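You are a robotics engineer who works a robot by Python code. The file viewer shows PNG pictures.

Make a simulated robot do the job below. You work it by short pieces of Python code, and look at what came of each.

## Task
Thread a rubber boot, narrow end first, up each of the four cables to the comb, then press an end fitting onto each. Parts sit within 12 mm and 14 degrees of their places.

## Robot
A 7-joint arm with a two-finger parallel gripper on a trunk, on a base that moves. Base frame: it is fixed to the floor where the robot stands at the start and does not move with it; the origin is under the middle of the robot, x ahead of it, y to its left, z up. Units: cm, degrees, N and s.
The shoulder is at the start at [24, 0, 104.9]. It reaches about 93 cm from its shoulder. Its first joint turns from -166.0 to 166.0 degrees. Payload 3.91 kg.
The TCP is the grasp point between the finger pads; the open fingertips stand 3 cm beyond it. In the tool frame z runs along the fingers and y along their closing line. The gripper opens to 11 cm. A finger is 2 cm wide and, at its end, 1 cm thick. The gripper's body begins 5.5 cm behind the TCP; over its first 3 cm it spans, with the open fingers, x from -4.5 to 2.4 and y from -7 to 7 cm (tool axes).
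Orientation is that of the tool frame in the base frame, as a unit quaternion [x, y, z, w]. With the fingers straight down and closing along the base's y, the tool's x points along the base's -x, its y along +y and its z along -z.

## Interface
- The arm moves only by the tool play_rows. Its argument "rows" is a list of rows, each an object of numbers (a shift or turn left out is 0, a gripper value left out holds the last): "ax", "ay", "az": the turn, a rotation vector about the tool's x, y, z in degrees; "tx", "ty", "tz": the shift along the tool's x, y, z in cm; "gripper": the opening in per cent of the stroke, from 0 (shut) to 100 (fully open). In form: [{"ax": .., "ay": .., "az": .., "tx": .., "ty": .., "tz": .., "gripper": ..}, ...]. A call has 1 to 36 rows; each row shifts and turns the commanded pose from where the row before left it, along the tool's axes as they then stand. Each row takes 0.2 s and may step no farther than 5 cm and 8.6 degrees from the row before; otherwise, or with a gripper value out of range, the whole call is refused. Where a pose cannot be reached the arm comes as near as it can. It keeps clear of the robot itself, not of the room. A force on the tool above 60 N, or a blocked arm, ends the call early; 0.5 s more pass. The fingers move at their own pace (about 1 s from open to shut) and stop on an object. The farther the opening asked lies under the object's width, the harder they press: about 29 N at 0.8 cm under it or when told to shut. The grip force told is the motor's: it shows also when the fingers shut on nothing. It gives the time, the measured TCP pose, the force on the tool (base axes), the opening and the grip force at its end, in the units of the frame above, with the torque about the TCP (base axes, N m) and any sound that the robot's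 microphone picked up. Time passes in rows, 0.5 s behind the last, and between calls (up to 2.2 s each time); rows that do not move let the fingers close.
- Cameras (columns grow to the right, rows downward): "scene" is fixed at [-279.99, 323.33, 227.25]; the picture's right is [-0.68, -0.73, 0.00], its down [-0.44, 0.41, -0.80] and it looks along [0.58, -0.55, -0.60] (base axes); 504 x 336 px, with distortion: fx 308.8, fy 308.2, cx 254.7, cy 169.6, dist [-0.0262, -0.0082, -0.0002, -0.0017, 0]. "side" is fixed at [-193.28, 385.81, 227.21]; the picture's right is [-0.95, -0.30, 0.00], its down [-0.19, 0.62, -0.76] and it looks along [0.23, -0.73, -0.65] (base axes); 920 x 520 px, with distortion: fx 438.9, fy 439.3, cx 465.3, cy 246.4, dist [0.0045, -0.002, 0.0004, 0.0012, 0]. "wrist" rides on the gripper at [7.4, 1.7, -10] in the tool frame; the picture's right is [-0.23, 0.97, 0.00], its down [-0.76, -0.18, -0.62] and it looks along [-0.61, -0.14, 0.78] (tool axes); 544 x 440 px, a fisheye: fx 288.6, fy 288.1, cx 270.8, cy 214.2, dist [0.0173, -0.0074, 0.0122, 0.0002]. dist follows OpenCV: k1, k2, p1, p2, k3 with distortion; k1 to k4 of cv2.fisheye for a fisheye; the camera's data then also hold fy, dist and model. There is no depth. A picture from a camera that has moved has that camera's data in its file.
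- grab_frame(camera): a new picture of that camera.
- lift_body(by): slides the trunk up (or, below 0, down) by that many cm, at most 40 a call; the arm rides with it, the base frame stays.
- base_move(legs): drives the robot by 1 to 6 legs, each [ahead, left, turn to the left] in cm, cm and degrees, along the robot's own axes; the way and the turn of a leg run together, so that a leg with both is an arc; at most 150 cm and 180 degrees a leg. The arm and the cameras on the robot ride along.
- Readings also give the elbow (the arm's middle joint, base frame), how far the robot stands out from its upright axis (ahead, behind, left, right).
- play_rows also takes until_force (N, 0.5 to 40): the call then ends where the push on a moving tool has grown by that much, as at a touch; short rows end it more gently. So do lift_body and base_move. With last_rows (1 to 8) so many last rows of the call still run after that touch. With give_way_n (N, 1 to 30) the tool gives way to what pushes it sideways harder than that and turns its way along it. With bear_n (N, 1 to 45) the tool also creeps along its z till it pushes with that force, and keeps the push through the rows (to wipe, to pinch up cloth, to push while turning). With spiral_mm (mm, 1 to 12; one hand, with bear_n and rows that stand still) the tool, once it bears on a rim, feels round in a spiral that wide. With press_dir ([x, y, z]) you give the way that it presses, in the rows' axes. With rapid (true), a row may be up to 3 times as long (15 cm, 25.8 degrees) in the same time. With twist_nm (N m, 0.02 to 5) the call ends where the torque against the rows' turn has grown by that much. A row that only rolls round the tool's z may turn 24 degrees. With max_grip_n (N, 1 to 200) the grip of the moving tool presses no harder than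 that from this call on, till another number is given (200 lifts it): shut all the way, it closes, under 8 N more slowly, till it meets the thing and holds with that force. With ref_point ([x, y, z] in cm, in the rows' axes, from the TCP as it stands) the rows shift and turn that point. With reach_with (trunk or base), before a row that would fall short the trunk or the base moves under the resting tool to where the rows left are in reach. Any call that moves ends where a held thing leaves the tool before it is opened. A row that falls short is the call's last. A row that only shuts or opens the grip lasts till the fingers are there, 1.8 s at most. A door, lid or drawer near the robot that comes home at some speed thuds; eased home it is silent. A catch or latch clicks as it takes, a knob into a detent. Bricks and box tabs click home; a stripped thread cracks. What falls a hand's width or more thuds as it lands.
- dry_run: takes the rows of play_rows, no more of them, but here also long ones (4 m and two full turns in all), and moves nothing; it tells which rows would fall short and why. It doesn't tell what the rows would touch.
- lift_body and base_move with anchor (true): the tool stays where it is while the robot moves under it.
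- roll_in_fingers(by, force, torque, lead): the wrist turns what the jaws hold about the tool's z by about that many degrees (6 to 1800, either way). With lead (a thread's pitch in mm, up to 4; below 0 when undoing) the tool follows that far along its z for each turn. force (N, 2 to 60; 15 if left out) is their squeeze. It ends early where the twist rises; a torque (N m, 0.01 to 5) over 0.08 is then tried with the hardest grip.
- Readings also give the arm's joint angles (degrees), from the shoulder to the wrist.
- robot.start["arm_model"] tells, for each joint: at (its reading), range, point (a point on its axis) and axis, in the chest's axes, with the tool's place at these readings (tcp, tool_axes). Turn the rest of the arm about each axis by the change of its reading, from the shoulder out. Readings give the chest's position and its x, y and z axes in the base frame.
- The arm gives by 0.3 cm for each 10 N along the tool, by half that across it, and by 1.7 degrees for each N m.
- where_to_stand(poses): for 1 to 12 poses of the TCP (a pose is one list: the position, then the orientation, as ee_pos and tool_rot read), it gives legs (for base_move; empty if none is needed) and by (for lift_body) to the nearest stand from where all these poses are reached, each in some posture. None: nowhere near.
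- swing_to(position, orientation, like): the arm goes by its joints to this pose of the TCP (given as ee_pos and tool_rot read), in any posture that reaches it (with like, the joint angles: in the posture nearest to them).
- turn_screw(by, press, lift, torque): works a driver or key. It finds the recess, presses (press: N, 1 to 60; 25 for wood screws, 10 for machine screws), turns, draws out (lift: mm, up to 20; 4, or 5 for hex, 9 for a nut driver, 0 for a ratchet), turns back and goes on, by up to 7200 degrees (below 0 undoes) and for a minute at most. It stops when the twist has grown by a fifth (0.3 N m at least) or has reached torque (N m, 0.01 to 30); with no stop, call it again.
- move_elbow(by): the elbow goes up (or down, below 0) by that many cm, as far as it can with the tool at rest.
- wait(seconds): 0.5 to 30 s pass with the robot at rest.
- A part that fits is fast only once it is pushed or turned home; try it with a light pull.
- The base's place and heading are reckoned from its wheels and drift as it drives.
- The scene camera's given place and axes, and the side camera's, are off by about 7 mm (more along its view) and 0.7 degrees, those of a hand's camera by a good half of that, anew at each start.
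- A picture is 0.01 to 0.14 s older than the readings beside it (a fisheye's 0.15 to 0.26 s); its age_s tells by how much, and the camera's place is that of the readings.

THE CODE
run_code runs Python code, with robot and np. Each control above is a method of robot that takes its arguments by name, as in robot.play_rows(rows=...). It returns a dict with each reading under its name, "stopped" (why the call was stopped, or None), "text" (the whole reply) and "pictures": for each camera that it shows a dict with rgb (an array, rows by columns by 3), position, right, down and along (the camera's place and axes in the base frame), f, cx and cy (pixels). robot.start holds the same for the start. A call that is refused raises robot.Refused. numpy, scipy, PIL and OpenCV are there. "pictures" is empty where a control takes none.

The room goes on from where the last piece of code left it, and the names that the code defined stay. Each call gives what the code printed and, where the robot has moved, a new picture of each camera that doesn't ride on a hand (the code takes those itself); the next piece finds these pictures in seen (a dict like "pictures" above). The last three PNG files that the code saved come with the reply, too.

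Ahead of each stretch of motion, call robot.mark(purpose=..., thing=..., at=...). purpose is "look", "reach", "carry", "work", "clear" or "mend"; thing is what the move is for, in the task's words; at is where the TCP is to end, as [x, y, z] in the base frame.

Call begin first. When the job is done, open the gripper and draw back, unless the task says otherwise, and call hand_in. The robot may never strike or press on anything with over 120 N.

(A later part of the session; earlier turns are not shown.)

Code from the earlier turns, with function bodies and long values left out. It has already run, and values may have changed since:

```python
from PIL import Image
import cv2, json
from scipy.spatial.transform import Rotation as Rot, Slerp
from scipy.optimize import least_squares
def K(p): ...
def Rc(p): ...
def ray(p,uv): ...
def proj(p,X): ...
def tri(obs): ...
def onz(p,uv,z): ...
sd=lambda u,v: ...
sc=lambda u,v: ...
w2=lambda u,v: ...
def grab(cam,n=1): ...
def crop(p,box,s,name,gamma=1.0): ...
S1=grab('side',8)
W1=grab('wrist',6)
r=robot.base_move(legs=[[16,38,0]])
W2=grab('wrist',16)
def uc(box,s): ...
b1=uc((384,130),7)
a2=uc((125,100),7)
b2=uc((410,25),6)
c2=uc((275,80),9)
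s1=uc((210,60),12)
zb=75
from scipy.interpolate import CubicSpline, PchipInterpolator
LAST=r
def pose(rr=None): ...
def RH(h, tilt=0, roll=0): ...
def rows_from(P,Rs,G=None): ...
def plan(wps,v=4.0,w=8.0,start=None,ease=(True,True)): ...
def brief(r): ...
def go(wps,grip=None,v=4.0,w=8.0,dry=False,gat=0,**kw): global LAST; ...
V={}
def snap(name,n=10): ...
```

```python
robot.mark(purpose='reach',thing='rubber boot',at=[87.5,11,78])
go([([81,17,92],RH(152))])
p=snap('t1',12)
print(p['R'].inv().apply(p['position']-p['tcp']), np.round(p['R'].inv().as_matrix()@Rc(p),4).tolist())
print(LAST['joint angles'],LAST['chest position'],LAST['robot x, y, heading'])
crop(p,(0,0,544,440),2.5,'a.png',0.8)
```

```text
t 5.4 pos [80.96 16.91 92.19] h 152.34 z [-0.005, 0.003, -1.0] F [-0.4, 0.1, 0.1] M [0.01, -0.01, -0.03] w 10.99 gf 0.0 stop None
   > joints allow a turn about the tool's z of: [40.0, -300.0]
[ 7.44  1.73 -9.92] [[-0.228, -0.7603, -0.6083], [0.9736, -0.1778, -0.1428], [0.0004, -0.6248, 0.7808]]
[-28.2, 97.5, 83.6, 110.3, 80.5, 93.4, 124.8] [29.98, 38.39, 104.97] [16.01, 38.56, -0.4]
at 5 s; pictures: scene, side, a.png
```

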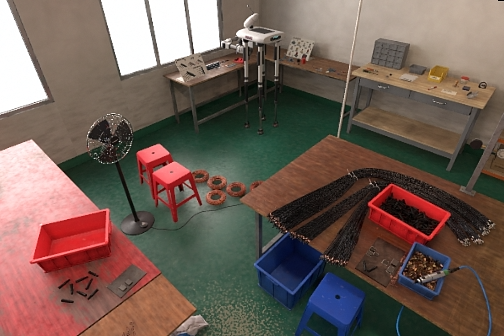

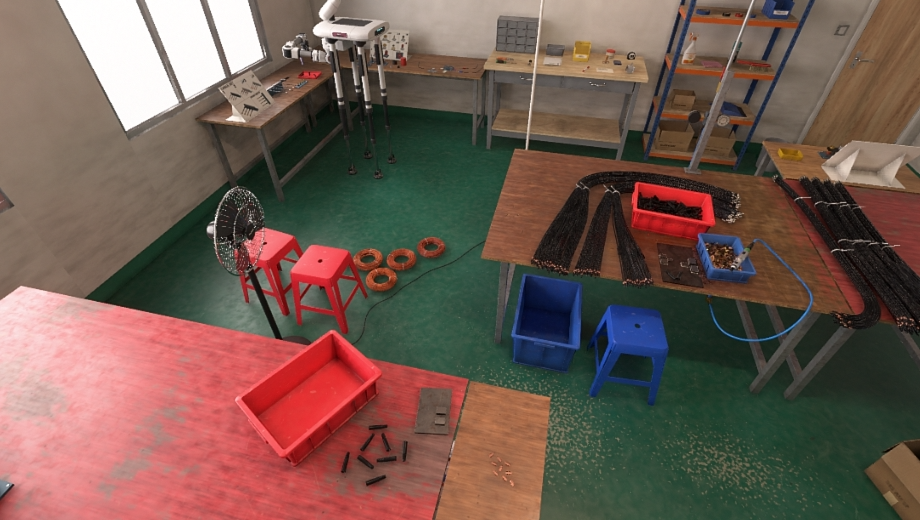

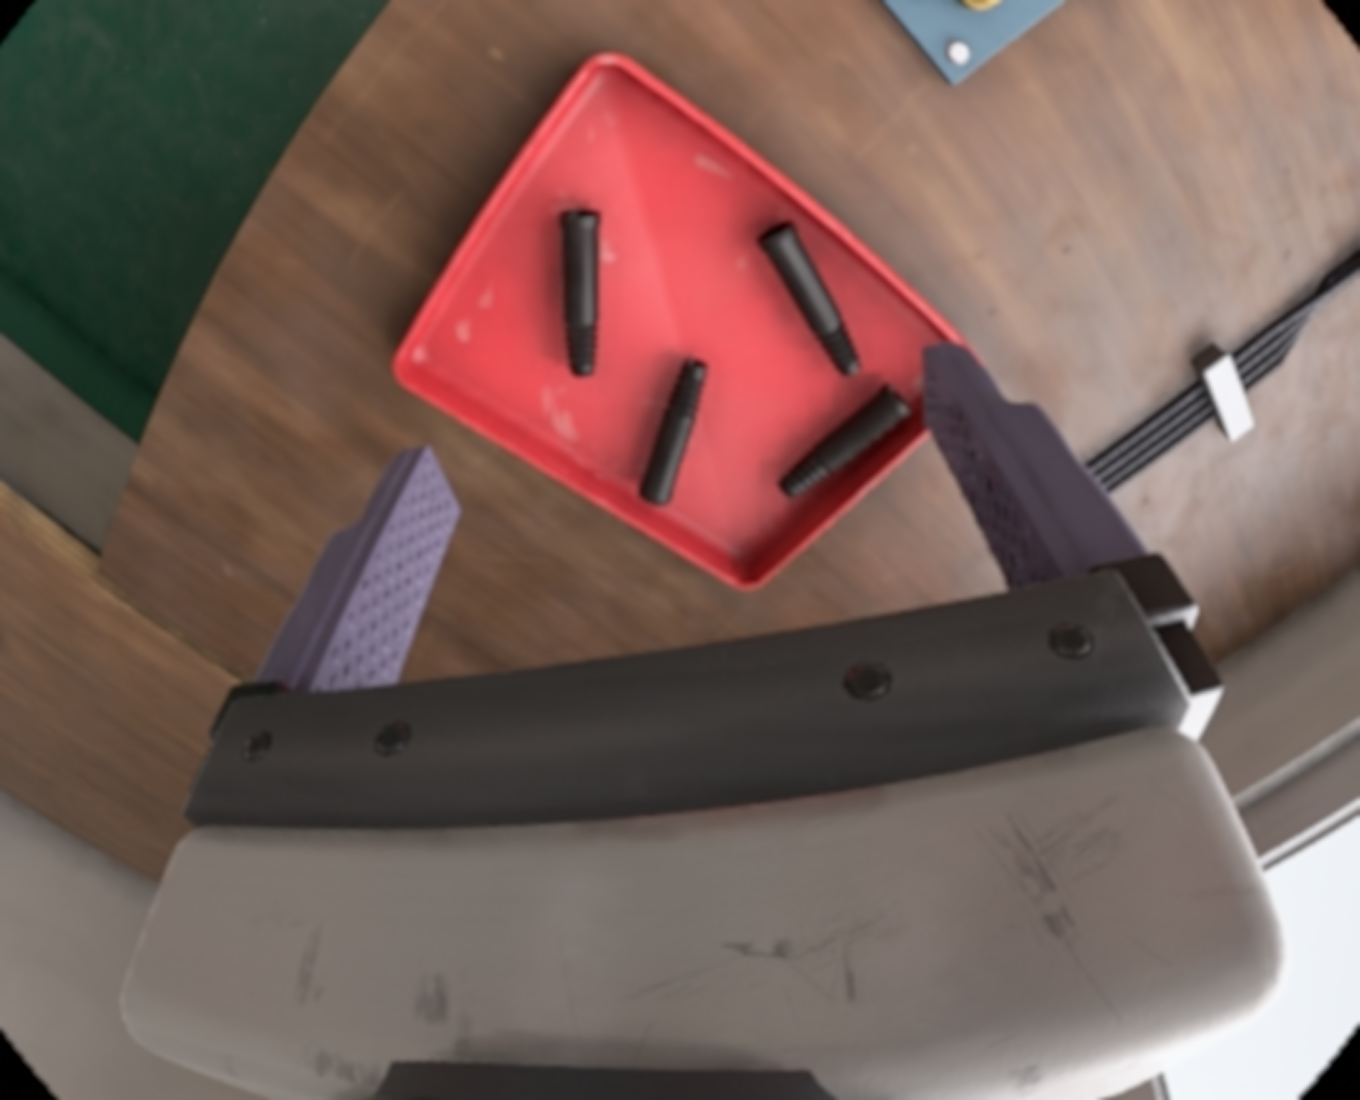

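```python
ks=['w2','t1']
CT=np.mean([V[k]['R'].inv().apply(V[k]['position']-V[k]['tcp']) for k in ks],0); CT=np.array([7.4,1.73,-10.0])
CR=Rot.from_matrix([V[k]['R'].inv().as_matrix()@Rc(V[k]) for k in ks]+[pose(robot.start)[1].inv().as_matrix()@Rc(W1)]).mean()
def mkcam(pos,R,base=None):
    M=R.as_matrix(); q=dict(base or W2); q.update(position=np.array(pos),right=M[:,0],down=M[:,1],along=M[:,2]); return q
TC=mkcam(CT,CR)
def overlay(p,box,s,pts=(),lines=(),name='a.png',gamma=0.7,cam=None):
    a=crop(p,box,s,None,gamma).copy(); cam=cam or p
    f=lambda uv:(np.atleast_2d(uv)-box[:2]+.5)*s-.5
    for X in pts:
        for q in f(proj(cam,X)): cv2.drawMarker(a,(int(round(q[0])),int(round(q[1]))),(0,255,0),cv2.MARKER_CROSS,9,1)
    for L in lines:
        q=f(proj(cam,L)); cv2.polylines(a,[np.round(q*16).astype(np.int32)],False,(0,255,255),1,cv2.LINE_AA,4)
    if name: Image.fromarray(a).save(name)
    return a
pts=[[x,y,z] for x in(-1,1) for y in(-5.5,5.5) for z in (3,0,-3)]+[[1,6.5,3],[1,-6.5,3]]
A=overlay(V['t1'],np.array((90,160,200,290)),7,[pts],cam=TC,name=None)
B=overlay(V['w2'],np.array((355,120,465,250)),7,[pts],cam=TC,name=None)
Image.fromarray(np.hstack([A,B])).save('a.png')
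crop(V['t1'],(205,70,385,220),7,'b.png',0.6)
```

```text
at 5 s; pictures: a.png, b.png
```

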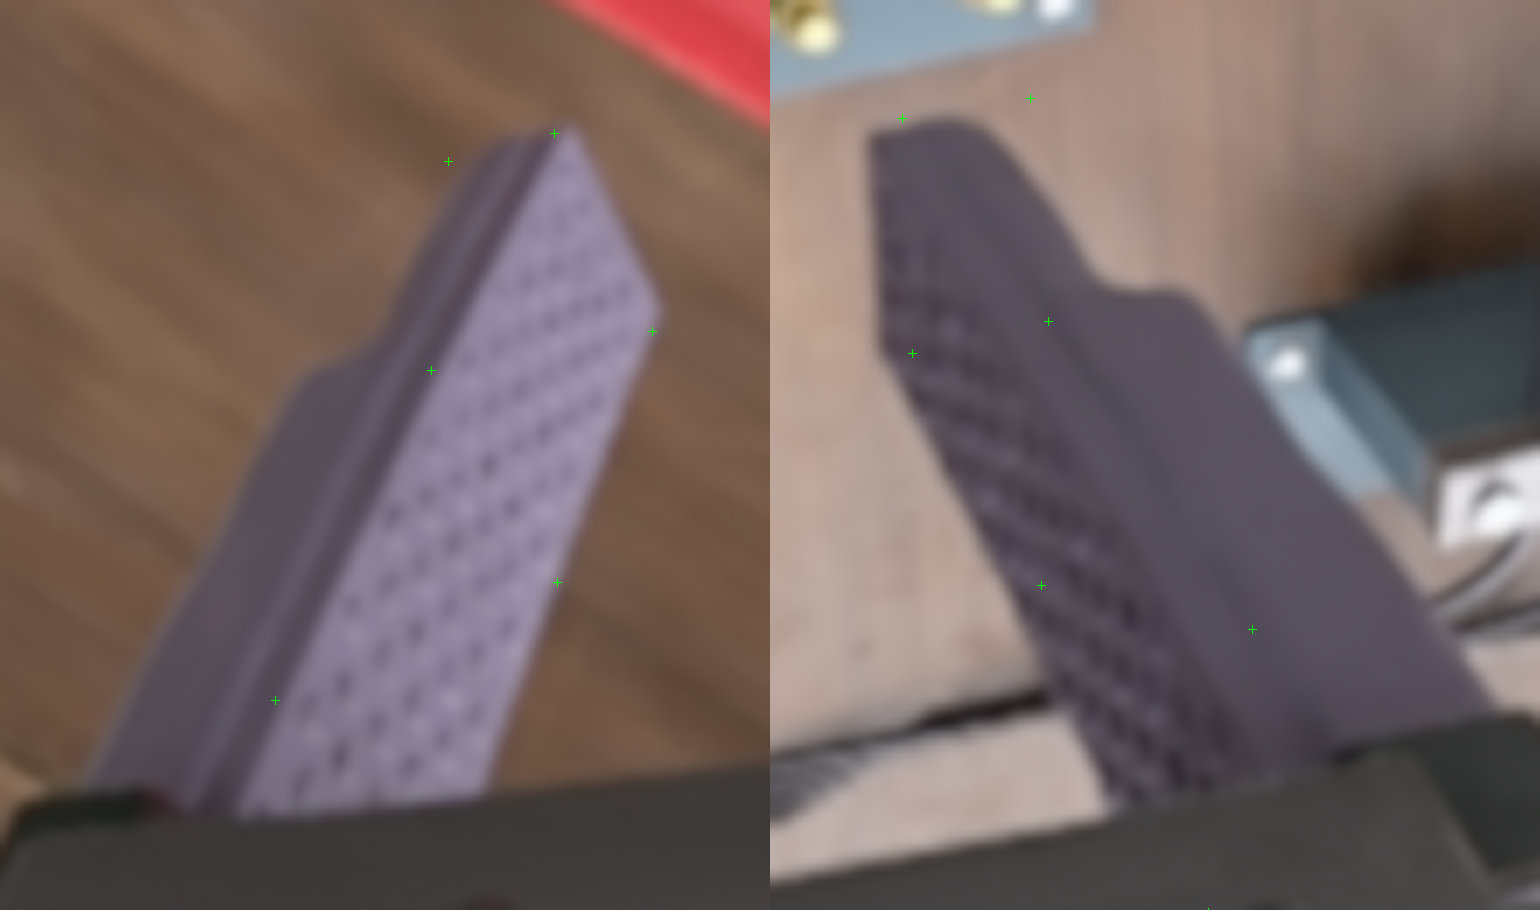

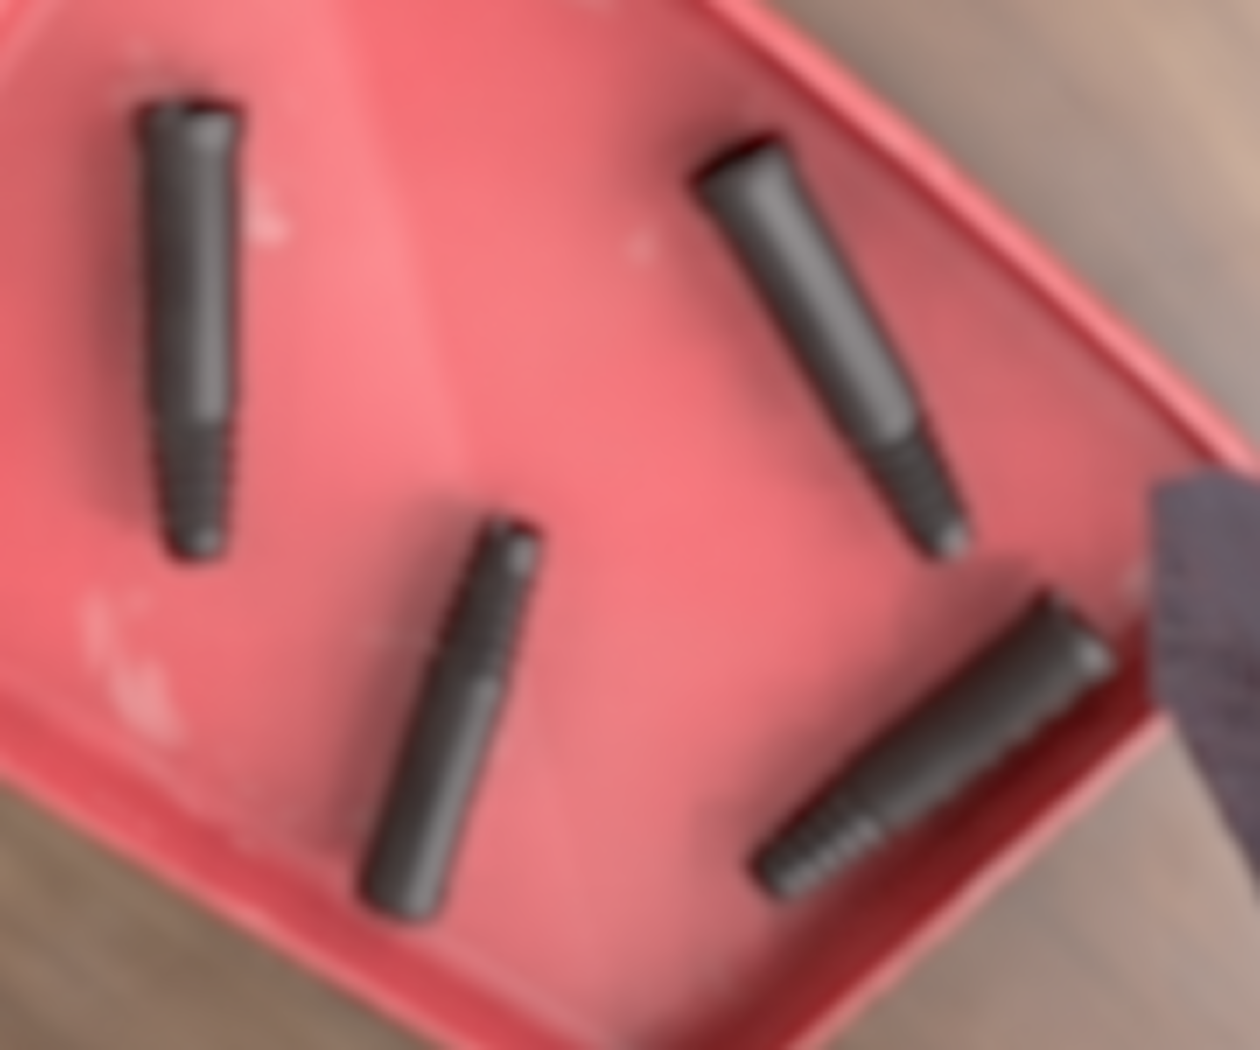

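```python
from scipy.ndimage import gaussian_filter, map_coordinates, binary_erosion
from scipy.sparse import lil_matrix
HE=np.zeros(6); DV={}
def toolpose(p):
    # mean of the TCP reading and the one implied by the picture's pose
    R2=Rot.from_matrix(Rc(p))*CR.inv(); R=Rot.concatenate([R2,p['R']]).mean()
    t2=p['position']-R2.apply(CT)
    return (t2+p['tcp'])/2,R
def tp(k,dv=None):
    p=V[k]
    if 'tp' not in p: p['tp']=toolpose(p)
    t,R=p['tp']; dv=DV.get(k,np.zeros(6)) if dv is None else dv
    return t+dv[:3],Rot.from_rotvec(dv[3:],degrees=True)*R
def hecam(he=None):
    he=HE if he is None else he
    return CT+he[:3],Rot.from_rotvec(he[3:],degrees=True)*CR
def cam(k,he=None,dv=None):
    t,R=tp(k,dv); ct,cr=hecam(he)
    return mkcam(t+R.apply(ct),R*cr,V[k])
def tcam(k=None,he=None):
    ct,cr=hecam(he); return mkcam(ct,cr,V[k] if k else None)
def woodmask(p):
    a=gaussian_filter(p['rgb'].astype(float),(1,1,0)); R,G,B=a[...,0],a[...,1],a[...,2]
    m=(R>G*1.08)&(R<G*1.62)&(G>B*1.0)&(R>45)
    poly=np.array([(85,268),(120,272),(250,256),(440,222),(470,215),(500,290),(544,280),(544,440),(0,440),(40,330)],np.int32)
    mm=np.ones(m.shape,np.uint8); cv2.fillPoly(mm,[poly],0)
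    m&=mm>0
    return binary_erosion(m,iterations=4)
def ortho(c,z,box,res,img=None):
    xs=np.arange(box[0],box[1],res); ys=np.arange(box[2],box[3],res)
    X,Y=np.meshgrid(xs,ys,indexing='ij'); P=np.c_[X.ravel(),Y.ravel(),np.full(X.size,z)]
    uv=proj(c,P).reshape(X.shape+(2,)).astype(np.float32)
    img=c['rgb'] if img is None else img
    return cv2.remap(img.astype(np.float32),uv[...,0],uv[...,1],cv2.INTER_CUBIC,borderValue=0)
for n,o in dict(screw=[('w2',c2(178,575)),('t1',(959/2.5-.3,52/2.5-.3))],chip=[('w2',(478/2.5-.3,243/2.5-.3)),('t1',(496/2.5-.3,53/2.5-.3))]).items():
    print(n,tri([(cam(k),uv) for k,uv in o]))
box=(60,105,-20,50)
o=[ortho(cam(k),75,box,0.1) for k in ('w2','t1')]
Image.fromarray(np.clip(np.vstack(o)*1.4,0,255).astype(np.uint8)).save('a.png')
```

```text
screw (array([81.07, 29.79, 75.78]), [array([-0.1, -0.1]), array([0.2, 0.1])])
chip (array([70.84, 17.22, 74.86]), [array([-0.7, -0. ]), array([ 1. , -0.4])])
at 5 s; pictures: a.png
```

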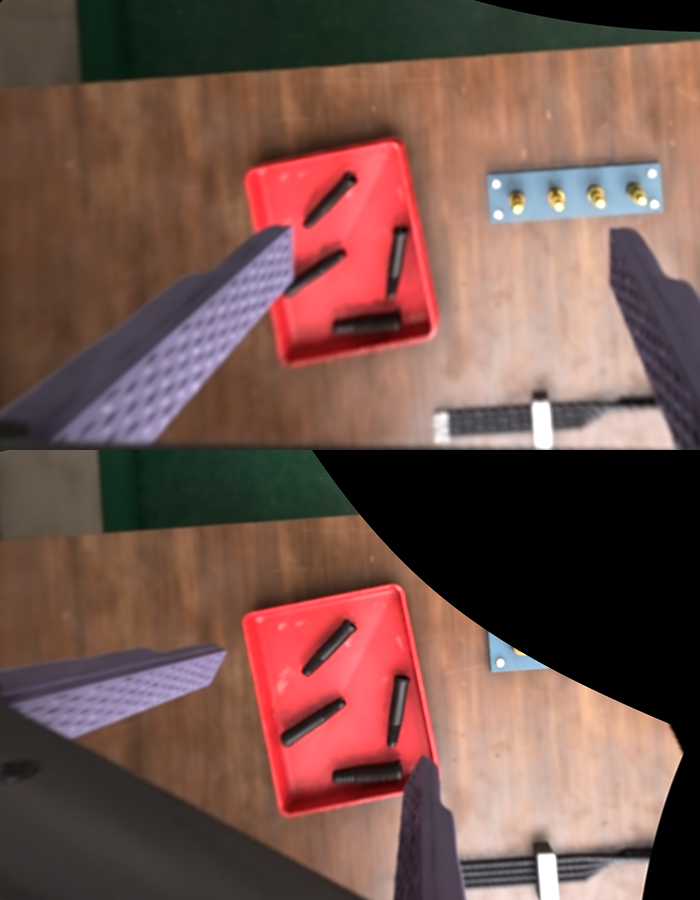

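```python
ZT=75.0; OB=(60,118,-20,90); RES=0.1
ORT={}; MATCH={}
def prep(k):
    c=cam(k); m=ortho(c,ZT,OB,RES,woodmask(V[k]).astype(np.float32))>0.99
    xs=np.arange(OB[0],OB[1],RES)[:,None]; ys=np.arange(OB[2],OB[3],RES)[None,:]
    m&=xs>69.6-0.07*(ys+20)
    dist=np.sqrt((xs-c['position'][0])**2+(ys-c['position'][1])**2+(c['position'][2]-ZT)**2)
    gsd=dist**2/(c['position'][2]-ZT)/288; m&=gsd<0.28
    g=np.log(ortho(c,ZT,OB,RES,V[k]['rgb'].astype(np.float32)@np.array([.5,.4,.1],np.float32)).clip(5))
    mf=m.astype(float); nb=lambda s:gaussian_filter(g*mf,s)/(gaussian_filter(mf,s)+1e-6)
    ORT[k]=(((nb(1.8)-nb(6))*mf).astype(np.float32),binary_erosion(m,iterations=4))
def match(a,b,h=18,sr=8):
    A,ma=ORT[a];B,mb=ORT[b]; m=ma&mb; out=[]; ca,cb=cam(a),cam(b)
    for i in range(h+sr,A.shape[0]-h-sr,20):
        for j in range(h+sr,A.shape[1]-h-sr,20):
            if m[i-h-2:i+h+3,j-h-2:j+h+3].mean()<0.995: continue
            T=A[i-h:i+h+1,j-h:j+h+1]; c=cv2.matchTemplate(B[i-h-sr:i+h+sr+1,j-h-sr:j+h+sr+1],T,cv2.TM_CCOEFF_NORMED)
            u,v=np.unravel_index(c.argmax(),c.shape)
            if c[u,v]<0.8 or min(u,v)<1 or max(u,v)>2*sr-1: continue
            q=c[u-1:u+2,v-1:v+2].astype(float); g=np.array([q[2,1]-q[0,1],q[1,2]-q[1,0]])/2
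            hx=(q[2,2]+q[0,0]-q[0,2]-q[2,0])/4
            H=-np.array([[q[2,1]+q[0,1]-2*q[1,1],hx],[hx,q[1,2]+q[1,0]-2*q[1,1]]])
            if np.linalg.eigvalsh(H)[0]<=1e-4: continue
            d=np.linalg.solve(H,g)
            if np.abs(d).max()>1.5: continue
            d+=np.array([u,v])-sr
            Xa=np.array([OB[0]+i*RES,OB[2]+j*RES,ZT]);Xb=Xa+np.r_[d*RES,0]
            cov=np.linalg.inv(H)*2*(1.01-c[u,v])/12*RES**2+np.eye(2)*0.015**2
            out.append((proj(ca,Xa),proj(cb,Xb),np.linalg.cholesky(np.linalg.inv(cov)).T))
    if len(out)>=4: MATCH[a,b]=[np.array(x) for x in zip(*out)]
    elif (a,b) in MATCH: del MATCH[a,b]
    return len(out)
def bp(c,uv,z):
    d=np.atleast_2d(ray(c,uv)); return c['position']+d*((z-c['position'][2])/d[:,2])[:,None]
fl=uc((90,160),7); fr=uc((355,120),7)
FING=[(1,-1,10.99,fl(571,122)),(-1,-1,10.99,fl(664,314)),(1,1,10.99,fr(868-770,133)),(-1,1,10.99,fr(879-770,349))]
PTS={'screw':[('w2',c2(178,575)),('t1',(959/2.5-.3,52/2.5-.3))]}
FP=np.array([0.9,0.0])
def ba(keys,fixhe=False,verbose=True):
    global HE,ZT,FP
    def unpack(x):
        dv={k:x[9+6*i:15+6*i] for i,k in enumerate(keys)}
        return (HE,ZT,FP,dv) if fixhe else (x[:6],x[6],x[7:9],dv)
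    MM={ab:m for ab,m in MATCH.items() if ab[0] in keys or ab[1] in keys}
    PP={n:o for n,o in PTS.items() if len(o)>1 and any(k in keys for k,_ in o)}
    allk=set(keys)|{k for ab in MM for k in ab}|{k for o in PP.values() for k,_ in o}
    I=mkcam(np.zeros(3),Rot.identity())
    RM={ab:(ray(I,m[0]),ray(I,m[1]),m[2]) for ab,m in MM.items()}
    RP={n:[(k,ray(I,uv)) for k,uv in o] for n,o in PP.items()}
    cache={}
    def res(x,parts=False):
        he,zt,fp,dv=unpack(x); C={}
        for k in allk:
            d=dv.get(k,DV.get(k,np.zeros(6))); key=(k,he.tobytes(),d.tobytes())
            if key not in cache:
                t,R=tp(k,d); ct,cr=hecam(he); cache[key]=(t+R.apply(ct),(R*cr).as_matrix())
            C[k]=cache[key]
        r0=[x[:3]/0.3,x[3:6]/0.3,[(x[6]-75)/2,(x[7]-0.95)/0.1,x[8]/0.15]]+[np.r_[d[:3]/0.04,d[3:]/0.09] for d in dv.values()]
        r1=[]
        for (a,b),(da,db,Wt) in RM.items():
            X=[]
            for k,d in((a,da),(b,db)):
                o,M=C[k]; d=d@M.T; X.append(o[:2]+d[:,:2]*((zt-o[2])/d[:,2])[:,None])
            e=np.einsum('nij,nj->ni',Wt,X[0]-X[1]); e=e/ (1+(e**2).sum(1,keepdims=True)/4)**0.35
            r1.append(e.ravel()*0.6)
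        r2=[]
        for n,o in RP.items():
            A=np.zeros((3,3));b=np.zeros(3);L=[]
            for k,d in o:
                d=C[k][1]@d;M=np.eye(3)-np.outer(d,d);A+=M;b+=M@C[k][0];L.append((M,C[k][0]))
            X=np.linalg.solve(A,b)
            r2+=[M@(X-c)/np.linalg.norm(X-c)*288/0.4 for M,c in L]
        r3=[]
        if not fixhe:
            r3=[((proj(tcam(he=he),[[sx*fp[0],sy*(w/2+fp[1]),3] for sx,sy,w,uv in FING])-np.array([f[3] for f in FING]))/0.6).ravel()]
        if parts: return [np.concatenate(q) if len(q) else np.zeros(1) for q in (r0,r1,r2,r3)]
        return np.concatenate(r0+r1+r2+r3)
    x0=np.r_[HE,ZT,FP,np.concatenate([DV.get(k,np.zeros(6)) for k in keys])]
    s=least_squares(res,x0,max_nfev=15)
    HE,ZT,FP,dv=unpack(s.x); DV.update(dv)
    if verbose:
        sd=np.sqrt(np.diag(np.linalg.inv(s.jac.T@s.jac)))
        if not fixhe: print('HE',HE,'ZT %.2f'%ZT,'FP',FP,'sd',sd[:9])
        print('rms',[round(float(np.sqrt((q**2).mean())),2) for q in res(s.x,True)])
        for k in keys[-6:]: print(k,DV[k])
for k in ('w2','t1'): prep(k)
print(match('w2','t1'))
ba(['w2','t1'])
t1=uc((205,70),7)
BO={'A':[((478,300),(190,110)),((378,530),(196,550))],'B':[((770,460),(737,162)),((810,708),(949,550))],'C':[((872,778),(1082,632)),((635,845),(766,882))],'D':[(None,(400,900)),((560,600),(514,526))]}
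for n,(w_,n_) in BO.items():
    for a,b in (w_,n_):
        if a: print(n,tri([(cam('w2'),a2(*a)),(cam('t1'),t1(*b))]))
```

```text
46
HE [ 0.11  0.18 -0.23  0.48 -0.06 -0.16] ZT 75.60 FP [ 0.96 -0.1 ] sd [0.12 0.05 0.18 0.15 0.18 0.16 0.23 0.02 0.08]
rms [0.53, 0.27, 0.08, 0.51]
w2 [ 0.01 -0.02  0.02 -0.06 -0.01  0.02]
t1 [-0.01  0.02 -0.02  0.02 -0.01 -0.02]
A (array([77.26, 15.38, 76.28]), [array([0., 0.]), array([-0.,  0.])])
A (array([81.9 , 11.07, 76.45]), [array([-0.1,  0. ]), array([ 0.2, -0.1])])
B (array([82.34, 20.32, 76.51]), [array([-0.1, -0.1]), array([0.2, 0. ])])
B (array([88.69, 19.33, 76.7 ]), [array([-0.3, -0.2]), array([0.5, 0.2])])
C (array([91.12, 20.15, 76.54]), [array([-0.1, -0.1]), array([0.3, 0.1])])
C (array([91.38, 14.07, 77.15]), [array([-0.3, -0.2]), array([0.5, 0.1])])
D (array([84.27, 14.9 , 77.22]), [array([0.1, 0. ]), array([-0.1,  0. ])])
at 5 s; pictures: none, as the robot has not moved
```

```python
Dw=onz(cam('t1'),t1(400,903),76.5);Dn=onz(cam('t1'),t1(514,526),76.5);d=Dn-Dw;hD=np.degrees(np.arctan2(d[1],d[0]));print(Dw,Dn,np.linalg.norm(d),hD)
g=Dn-d/np.linalg.norm(d)*4.0
robot.mark(purpose='reach',thing='rubber boot',at=[g[0],g[1],79])
go([([g[0],g[1],83.5],RH(hD))],grip=3.0)
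p=snap('t2',12); print(LAST['joint angles'])
crop(p,(0,0,544,300),2.8,'a.png',0.7)
```

```text
[88.35  9.18 76.5 ] [84.54 14.71 76.5 ] 6.7134092323350085 124.6322639904603
t 7.0 pos [86.83 11.5  83.39] h 123.95 z [0.003, -0.004, -1.0] F [0.2, -1.2, 0.4] M [-0.01, 0.02, -0.02] w 3.0 gf 0.0 stop None
   > joints allow a turn about the tool's z of: [10.0, -330.0]
[-17.6, 90.6, 92.0, 94.9, 89.7, 87.6, 158.6]
at 7 s; pictures: scene, side, a.png
```

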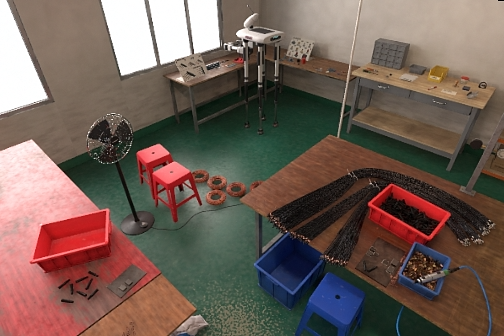

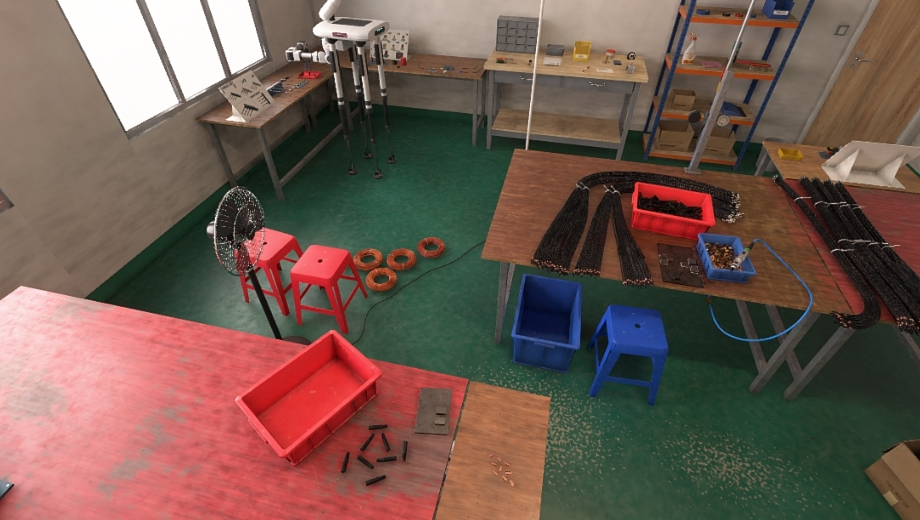

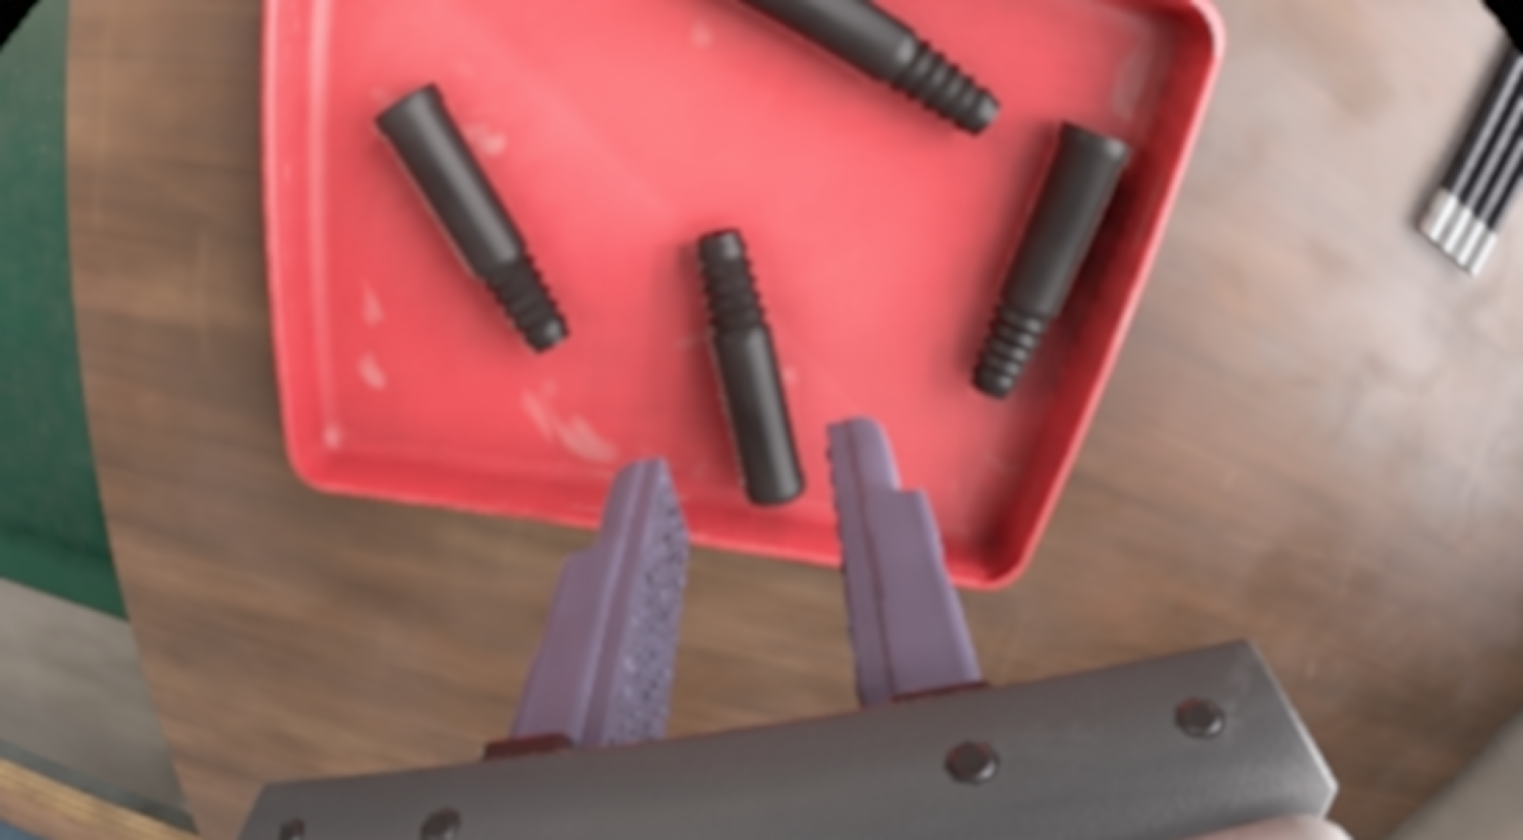

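```python
def addview(k,others=None):
    prep(k); print({o:match(o,k) for o in (others or list(ORT)) if o!=k})
addview('t2')
ba(['w2','t1','t2'])
p=V['t2']
pts=[[x*FP[0],y*(1.5+FP[1]),3] for x in(-1,1) for y in(-1,1)]
overlay(p,np.array((205,70,335,210)),8,[pts],cam=tcam(),name='a.png')
```

```text
{'w2': 17, 't1': 12}
HE [-0.01  0.11 -0.07  0.35  0.07 -0.27] ZT 75.42 FP [ 0.94 -0.18] sd [0.1  0.04 0.16 0.14 0.16 0.15 0.17 0.02 0.06]
rms [0.88, 0.62, 0.16, 0.49]
w2 [ 0.   -0.02  0.02 -0.01 -0.04 -0.04]
t1 [-0.02  0.08 -0.06  0.1   0.01 -0.09]
t2 [ 0.02 -0.06  0.04 -0.06  0.08  0.14]
at 7 s; pictures: a.png
```

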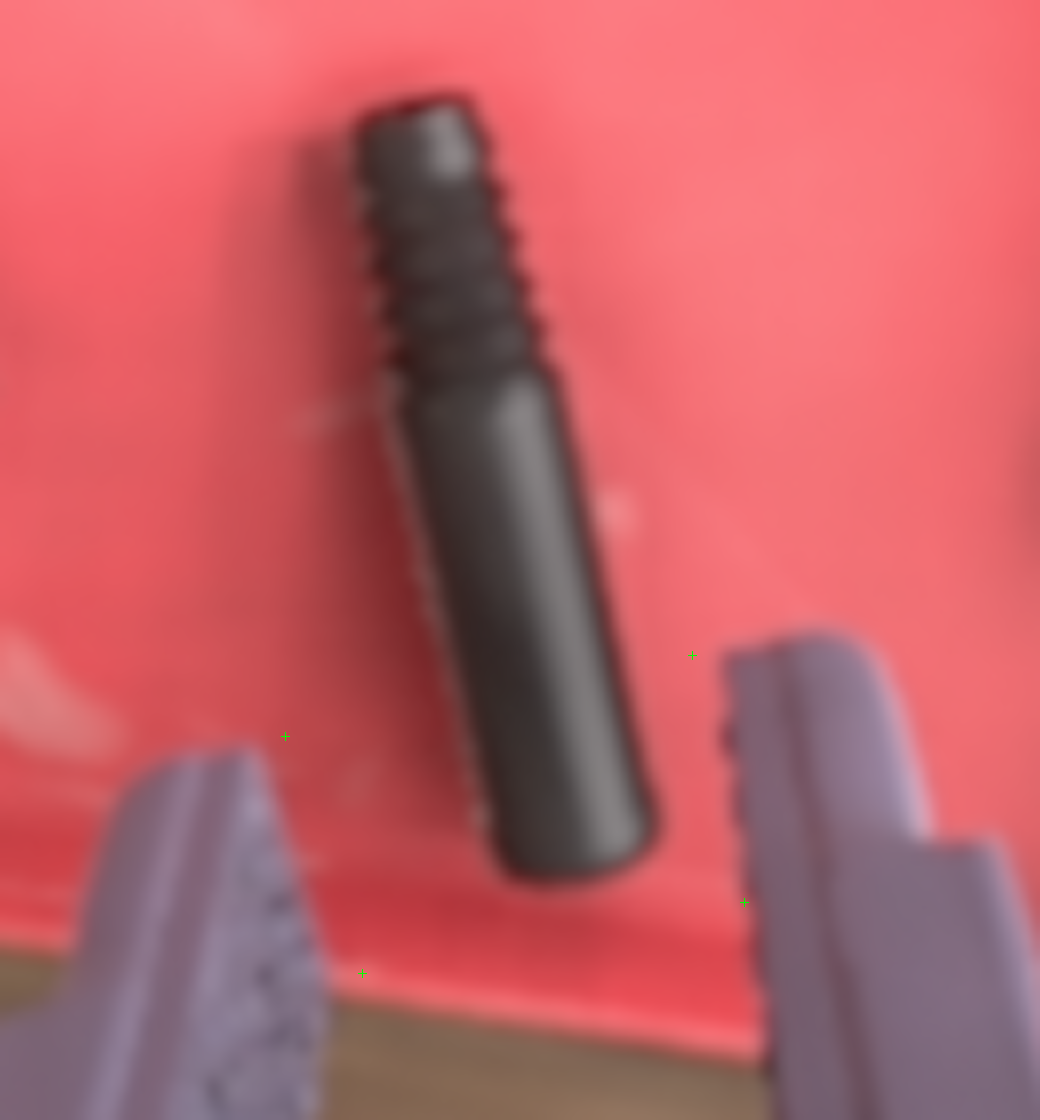

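```python
f2=uc((205,70),8)
FING+=[(1,-1,3.0,f2(253,746)),(-1,-1,3.0,f2(330,982)),(1,1,3.0,f2(722,652))]
for k in ('w2','t1','t2'): prep(k)
for a,b in (('w2','t1'),('w2','t2'),('t1','t2')): match(a,b)
ba(['w2','t1','t2'])
def unit(h,e): 
    h,e=np.radians(h),np.radians(e); return np.array([np.cos(h)*np.cos(e),np.sin(h)*np.cos(e),np.sin(e)])
def raydist(c,D,tip,ax,S,Rr):
    # signed distance of rays D from a solid of revolution; s runs from the tip backward (-ax)
    o=c['position']-tip; a=-ax
    s0=o@a; ds=D@a; op=o-s0*a; Dp=D-ds[:,None]*a
    t0=-(Dp@op)/(Dp**2).sum(1)
    T=t0[:,None]+np.linspace(-1.3,1.3,105)[None,:]/np.sqrt((Dp**2).sum(1))[:,None]
    s=s0+ds[:,None]*T; rho=np.linalg.norm(op+Dp[:,None,:]*T[...,None],axis=2)
    d=np.maximum(rho-np.interp(s,S,Rr),np.maximum(S[0]-s,s-S[-1]))
    return d.min(1)/t0*288
def contour_pts(img,level,box,s=4):
    x0,y0,x1,y1=box
    a=cv2.resize(img[y0:y1,x0:x1].astype(np.float32),None,fx=s,fy=s,interpolation=cv2.INTER_CUBIC)-level
    P=[]
    i,j=np.nonzero(a[:,:-1]*a[:,1:]<0); P.append(np.c_[j+a[i,j]/(a[i,j]-a[i,j+1]),i])
    i,j=np.nonzero(a[:-1]*a[1:]<0); P.append(np.c_[j,i+a[i,j]/(a[i,j]-a[i+1,j])])
    P=np.vstack(P); return (P+.5)/s-.5+[x0,y0]
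def outline(c,tip,ax,S,Rr,step=1.0):
    uv=proj(c,[tip-ax*S[0],tip-ax*S[-1]]); m=int(max(Rr)*288/np.linalg.norm(tip-c['position'])*1.5+5)
    x0,y0=np.floor(uv.min(0)-m).astype(int);x1,y1=np.ceil(uv.max(0)+m).astype(int)
    U,W_=np.meshgrid(np.arange(x0,x1),np.arange(y0,y1))
    d=raydist(c,ray(c,np.c_[U.ravel(),W_.ravel()]),tip,ax,S,Rr).reshape(U.shape)
    P=contour_pts(d,0,(0,0,x1-x0,y1-y0),1)
    gy,gx=np.gradient(gaussian_filter(d,0.7)); N=np.c_[map_coordinates(gx,P.T[::-1],order=1),map_coordinates(gy,P.T[::-1],order=1)]
    N/=np.linalg.norm(N,axis=1)[:,None]+1e-9; P=P+[x0,y0]
    ok=(P[:,0]>3)&(P[:,0]<540)&(P[:,1]>3)&(P[:,1]<436)
    return P[ok],N[ok]
def edges(img,P,N,rng=3,minc=8):
    t=np.arange(-rng,rng+.01,0.1); Q=P[:,None,:]+N[:,None,:]*t[None,:,None]
    v=map_coordinates(img,[Q[...,1],Q[...,0]],order=3,mode='nearest'); g=np.gradient(v,0.1,axis=1)
    k=g.argmax(1); ok=(k>1)&(k<len(t)-2)&(g.max(1)>minc)
    return Q[np.arange(len(P)),k],ok
PR=np.array([6.5,0.47,0.62,0.69,0.76])
def bprof(pr=None):
    L,r0,r1,r2,r3=PR if pr is None else pr
    return np.array([0,0.15,2.05,2.25,L-0.6,L-0.2,L]),np.array([r0-0.04,r0,r1,r2,r2,r3,r3])
BT={'A':[81.95,11.0,76.4,-43,0],'B':[88.75,19.3,76.4,-9,0],'C':[91.7,13.7,76.4,-85,0],'D':[84.54,14.71,76.4,124.6,0]}
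def fitboots(names,keys,shape=False,iters=3,mask=None):
    global PR
    for it in range(iters):
        E={}
        for n in names:
            for k in (keys[n] if isinstance(keys,dict) else keys):
                c=cam(k); b=BT[n]; P,N=outline(c,np.array(b[:3]),unit(*b[3:]),*bprof())
                if len(P)<10: continue
                im=V[k]['rgb']; Q,ok=edges(im[...,0],P,N,rng=(4,2.5,2)[min(it,2)],minc=14)
                o=Q+N*3; rr=map_coordinates(im[...,0],o.T[::-1],order=1); gg=map_coordinates(im[...,2],o.T[::-1],order=1)
                ok&=rr>gg*1.4
                if ok.sum()>10: E[n,k]=(c,ray(c,Q[ok]))
        def res(x):
            pr=x[-5:] if shape else PR
            out=[raydist(c,D,x[5*names.index(n):][:3],unit(*x[5*names.index(n)+3:][:2]),*bprof(pr))+0.25 for (n,k),(c,D) in E.items()]
            return np.concatenate(out+[x[4:5*len(names):5]/0.5])
        x0=np.concatenate([BT[n] for n in names]+([PR] if shape else []))
        s=least_squares(lambda d:res(x0+d-1),np.ones(len(x0)),loss='soft_l1',f_scale=0.4,diff_step=3e-3,max_nfev=12); x=x0+s.x-1
        for i,n in enumerate(names): BT[n]=x[5*i:5*i+5]
        if shape: PR=x[-5:]
    print('rms',np.sqrt((s.fun**2).mean()),PR)
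    for n in names: print(n,BT[n])
fitboots(list('ABCD'),['w2','t1','t2'],shape=True)
```

```text
HE [ 0.33  0.14 -0.6   0.2  -0.05 -0.48] ZT 75.90 FP [0.98 0.06] sd [0.06 0.04 0.08 0.13 0.16 0.14 0.11 0.02 0.02]
rms [1.22, 0.4, 0.14, 0.78]
w2 [ 0.01  0.01  0.02  0.04 -0.07 -0.  ]
t1 [-0.01  0.08 -0.09  0.12 -0.01 -0.14]
t2 [ 0.   -0.09  0.07 -0.08  0.14  0.21]
rms 0.42694292135272904 [6.49 0.51 0.63 0.7  0.78]
A [ 81.85  11.26  76.74 -43.41  -0.07]
B [88.79 19.49 76.2  -9.32 -0.13]
C [ 91.79  13.91  76.44 -83.65   0.03]
D [ 84.51  14.92  76.82 123.33  -1.08]
at 7 s; pictures: none, as the robot has not moved
```

```python
import inspect,time
def boot1(n,k,z=None,bg='red',iters=3,rngs=(4,2.5,2),keep=None):
    c=cam(k); b=np.array(BT[n],float); im=V[k]['rgb']; b[4]=0
    for it in range(iters):
        P,N=outline(c,b[:3],unit(*b[3:]),*bprof())
        Q,ok=edges(im[...,0],P,N,rng=rngs[min(it,2)],minc=14)
        o=Q+N*3; ok&=map_coordinates(im[...,0],o.T[::-1],order=1)>map_coordinates(im[...,2],o.T[::-1],order=1)*1.4
        D=ray(c,Q[ok]); z0=z or BT[n][2]
        f=lambda x:np.r_[raydist(c,D,x[:3],unit(x[3],0),*bprof())+0.25,(x[2]-z0)/0.05]
        x0=b[:4].copy(); s=least_squares(lambda d:f(x0+d-1),np.ones(4),loss='soft_l1',f_scale=0.4,diff_step=3e-3,max_nfev=12); b[:4]=x0+s.x-1
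    return b,proj(c,[b[:3],b[:3]-unit(*b[3:])*PR[0]]),np.sqrt((s.fun**2).mean())
def tieboots(pairs,z=76.6):
    for n,k in pairs:
        b,uv,e=boot1(n,k,z); print(n,k,b,round(e,2))
        for j in (0,1):
            o=[q for q in PTS.get(n+str(j),[]) if q[0]!=k]
            if 3<uv[j][1]<436 and 3<uv[j][0]<540: o.append((k,uv[j]))
            PTS[n+str(j)]=o
tieboots([(n,k) for n in 'ABCD' for k in ('w2','t1','t2')])
ba(['w2','t1','t2'])
for n,o in PTS.items(): print(n,tri([(cam(k),uv) for k,uv in o]))
for k in V:
    p=V[k]; R2=Rot.from_matrix(Rc(p))*CR.inv(); print(k,(R2*p['R'].inv()).as_rotvec(degrees=True),p['position']-R2.apply(CT)-p['tcp'],p['position']-p['R'].apply(CT)-p['tcp'])
```

```text
A w2 [ 81.98  11.23  76.6  -42.89   0.  ] 0.17
A t1 [ 81.84  11.26  76.6  -43.08   0.  ] 0.17
A t2 [ 81.83  11.23  76.7  -43.49   0.  ] 0.26
B w2 [88.66 19.56 76.6  -8.99  0.  ] 0.4
B t1 [88.59 19.62 76.61 -8.6   0.  ] 0.15
B t2 [88.71 19.46 76.6  -9.53  0.  ] 0.26
C w2 [ 91.74  14.01  76.6  -83.56   0.  ] 0.37
C t1 [ 91.67  14.08  76.61 -83.33   0.  ] 0.17
C t2 [ 91.69  13.88  76.71 -83.75   0.  ] 0.29
D w2 [ 84.6   14.87  76.6  124.72   0.  ] 0.16
D t1 [ 84.46  14.98  76.75 124.16   0.  ] 0.3
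D t2 [ 84.55  14.87  76.78 123.06   0.  ] 0.36
HE [ 0.37  0.15 -0.61  0.21 -0.19 -0.41] ZT 75.85 FP [0.98 0.07] sd [0.06 0.03 0.08 0.11 0.12 0.13 0.11 0.02 0.02]
rms [1.44, 0.38, 0.41, 0.7]
w2 [-0.    0.02  0.02  0.04 -0.06 -0.09]
t1 [-0.    0.04 -0.1   0.11 -0.07 -0.25]
t2 [ 0.   -0.06  0.07 -0.06  0.17  0.39]
screw (array([80.77, 29.96, 76.68]), [array([-0., -0.]), array([0.1, 0. ])])
A0 (array([81.83, 11.31, 76.86]), [array([-0. , -0.1]), array([0.3, 0.2]), array([-0.2,  0.1])])
A1 (array([77.13, 15.72, 76.82]), [array([ 0.1, -0.1]), array([0.2, 0.1]), array([-0.3,  0.3])])
B0 (array([88.67, 19.52, 76.64]), [array([ 0.1, -0.1]), array([-0.1,  0.3]), array([-0.1, -0.2])])
B1 (array([82.2 , 20.55, 76.74]), [array([-0.1, -0. ]), array([0.1, 0. ])])
C0 (array([91.68, 13.97, 76.72]), [array([-0., -0.]), array([-0.2,  0.3]), array([ 0.2, -0.5])])
C1 (array([90.98, 20.42, 76.68]), [array([ 0. , -0.2]), array([-0.1,  0.3]), array([ 0.2, -0.3])])
D0 (array([84.52, 14.89, 76.75]), [array([ 0.1, -0.1]), array([-0. ,  0.3]), array([-0.3,  0. ])])
D1 (array([88.02,  9.64, 77.03]), [array([-0.2,  0. ]), array([0.1, 0.2]), array([ 0.1, -0.6])])
w2 [-0.02  0.05  0.07] [-0.01 -0.02  0.05] [-0.   -0.02  0.05]
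t1 [-0.06 -0.07 -0.06] [-0.02 -0.   -0.06] [-0.03  0.02 -0.08]
t2 [ 0.03 -0.01  0.09] [-0.1   0.06 -0.04] [-0.12  0.05 -0.04]
at 7 s; pictures: none, as the robot has not moved
```

```python
q25=uc((0,0),2.5);q28=uc((0,0),2.8)
print(tri([(cam('w2'),a2(520,975)),(cam('t1'),q25(750,588)),(cam('t2'),q28(1005,585))]))
print(tri([(cam('w2'),a2(78,405)),(cam('t1'),q25(396,370)),(cam('t2'),q28(300,480))]))
def topview(k,z,box,res,polys=()):
    a=np.clip(ortho(cam(k),z,box,res),0,255); a=(255*(a/255)**0.7).astype(np.uint8).copy()
    for P in polys:
        P=np.array(P); q=np.c_[(P[:,1]-box[2])/res,(P[:,0]-box[0])/res]
        cv2.polylines(a,[np.round(q).astype(np.int32)],True,(0,255,0),1)
    return a
def fingerpolys(n,s,w,off=0):
    b=BT[n];u=unit(b[3],0);l=unit(b[3]+90,0);g=np.array(b[:3])-u*s+l*off
    return [[g+u*x+l*sg*y for x,y in((-1,w/2),(1,w/2),(1,w/2+1),(-1,w/2+1))] for sg in(-1,1)]
for n in 'ABCD':
    a,b=[tri([(cam(k),uv) for k,uv in PTS[n+j]])[0] for j in '01']; d=a-b
    BT[n]=np.r_[a[:2],76.78,np.degrees(np.arctan2(d[1],d[0])),0]; print(n,BT[n])
pl=sum([fingerpolys(n,4.0,3.0 if n=='D' else 2.2) for n in 'ABCD'],[])
bx=(72,96,4,27)
Image.fromarray(np.vstack([np.hstack([topview(k,z,bx,0.05,pl) for k in('t1','t2')]) for z in (76.05,78.3)])).save('a.png')
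```

```text
(array([93.85, 10.34, 78.72]), [array([-1. ,  0.4]), array([ 0.4, -0.2]), array([ 0.7, -2. ])])
(array([76.4 ,  6.4 , 78.01]), [array([-0.7,  0.3]), array([0.2, 0.4]), array([ 0.1, -1.9])])
A [ 81.83  11.31  76.78 -43.19   0.  ]
B [88.67 19.52 76.78 -9.11  0.  ]
C [ 91.68  13.97  76.78 -83.78   0.  ]
D [ 84.52  14.89  76.78 123.7    0.  ]
at 7 s; pictures: a.png
```

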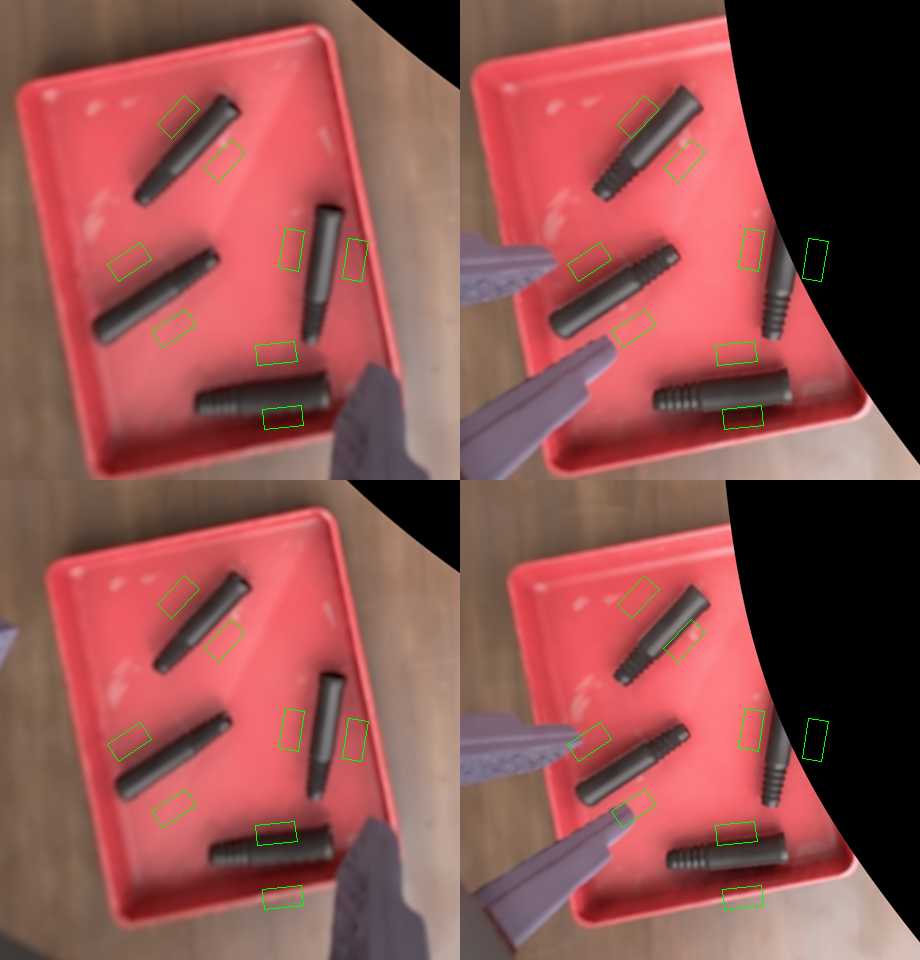

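```python
def go(wps,grip=None,v=4.0,w=8.0,dry=False,gat=0,start=None,extra=(),pre=(),**kw):
    global LAST
    P,Rs=plan(wps,v,w,start=start)
    G=[None]*len(P)
    if grip is not None: G[min(len(P)-1,1+int(gat*(len(P)-1)))]=grip/11*100
    rows=list(pre)+rows_from(P,Rs,G)+list(extra)
    if dry:
        st=max(1,int(np.ceil(len(rows)/36))); idx=sorted(set(list(range(0,len(P),st))+[len(P)-1]))
        print(len(rows),robot.dry_run(rows=rows_from(P[idx],Rs[idx]))['text']); return
    for i in range(0,len(rows),36):
        LAST=robot.play_rows(rows=rows[i:i+36],**kw)
        if LAST['stopped']: break
    brief(LAST); return LAST
b=BT['D']; g=b[:3]-unit(b[3],0)*4.0; g[2]=79.2
robot.mark(purpose='reach',thing='rubber boot',at=g.tolist())
go([(g,RH(b[3]))],grip=2.5,v=1.0,start=tp('t2'),until_force=4)
p=snap('t3',12)
crop(p,(0,0,544,300),2.8,'a.png',0.7)
```

```text
t 9.6 pos [86.86 11.62 79.37] h 123.95 z [0.004, -0.005, -1.0] F [0.6, -1.1, 0.8] M [-0.01, 0.0, -0.03] w 2.52 gf 0.0 stop stopped in row 6: the force on the tool changed by as much as was asked; the commanded pose now lies on the row's line, as far along as the tool got
   > joints allow a turn about the tool's z of: [10.0, -330.0]
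   > stopped in row 6: the force on the tool changed by as much as was asked; the commanded pose now lies on the row's line, as far along as the tool got
at 10 s; pictures: scene, side, a.png
```

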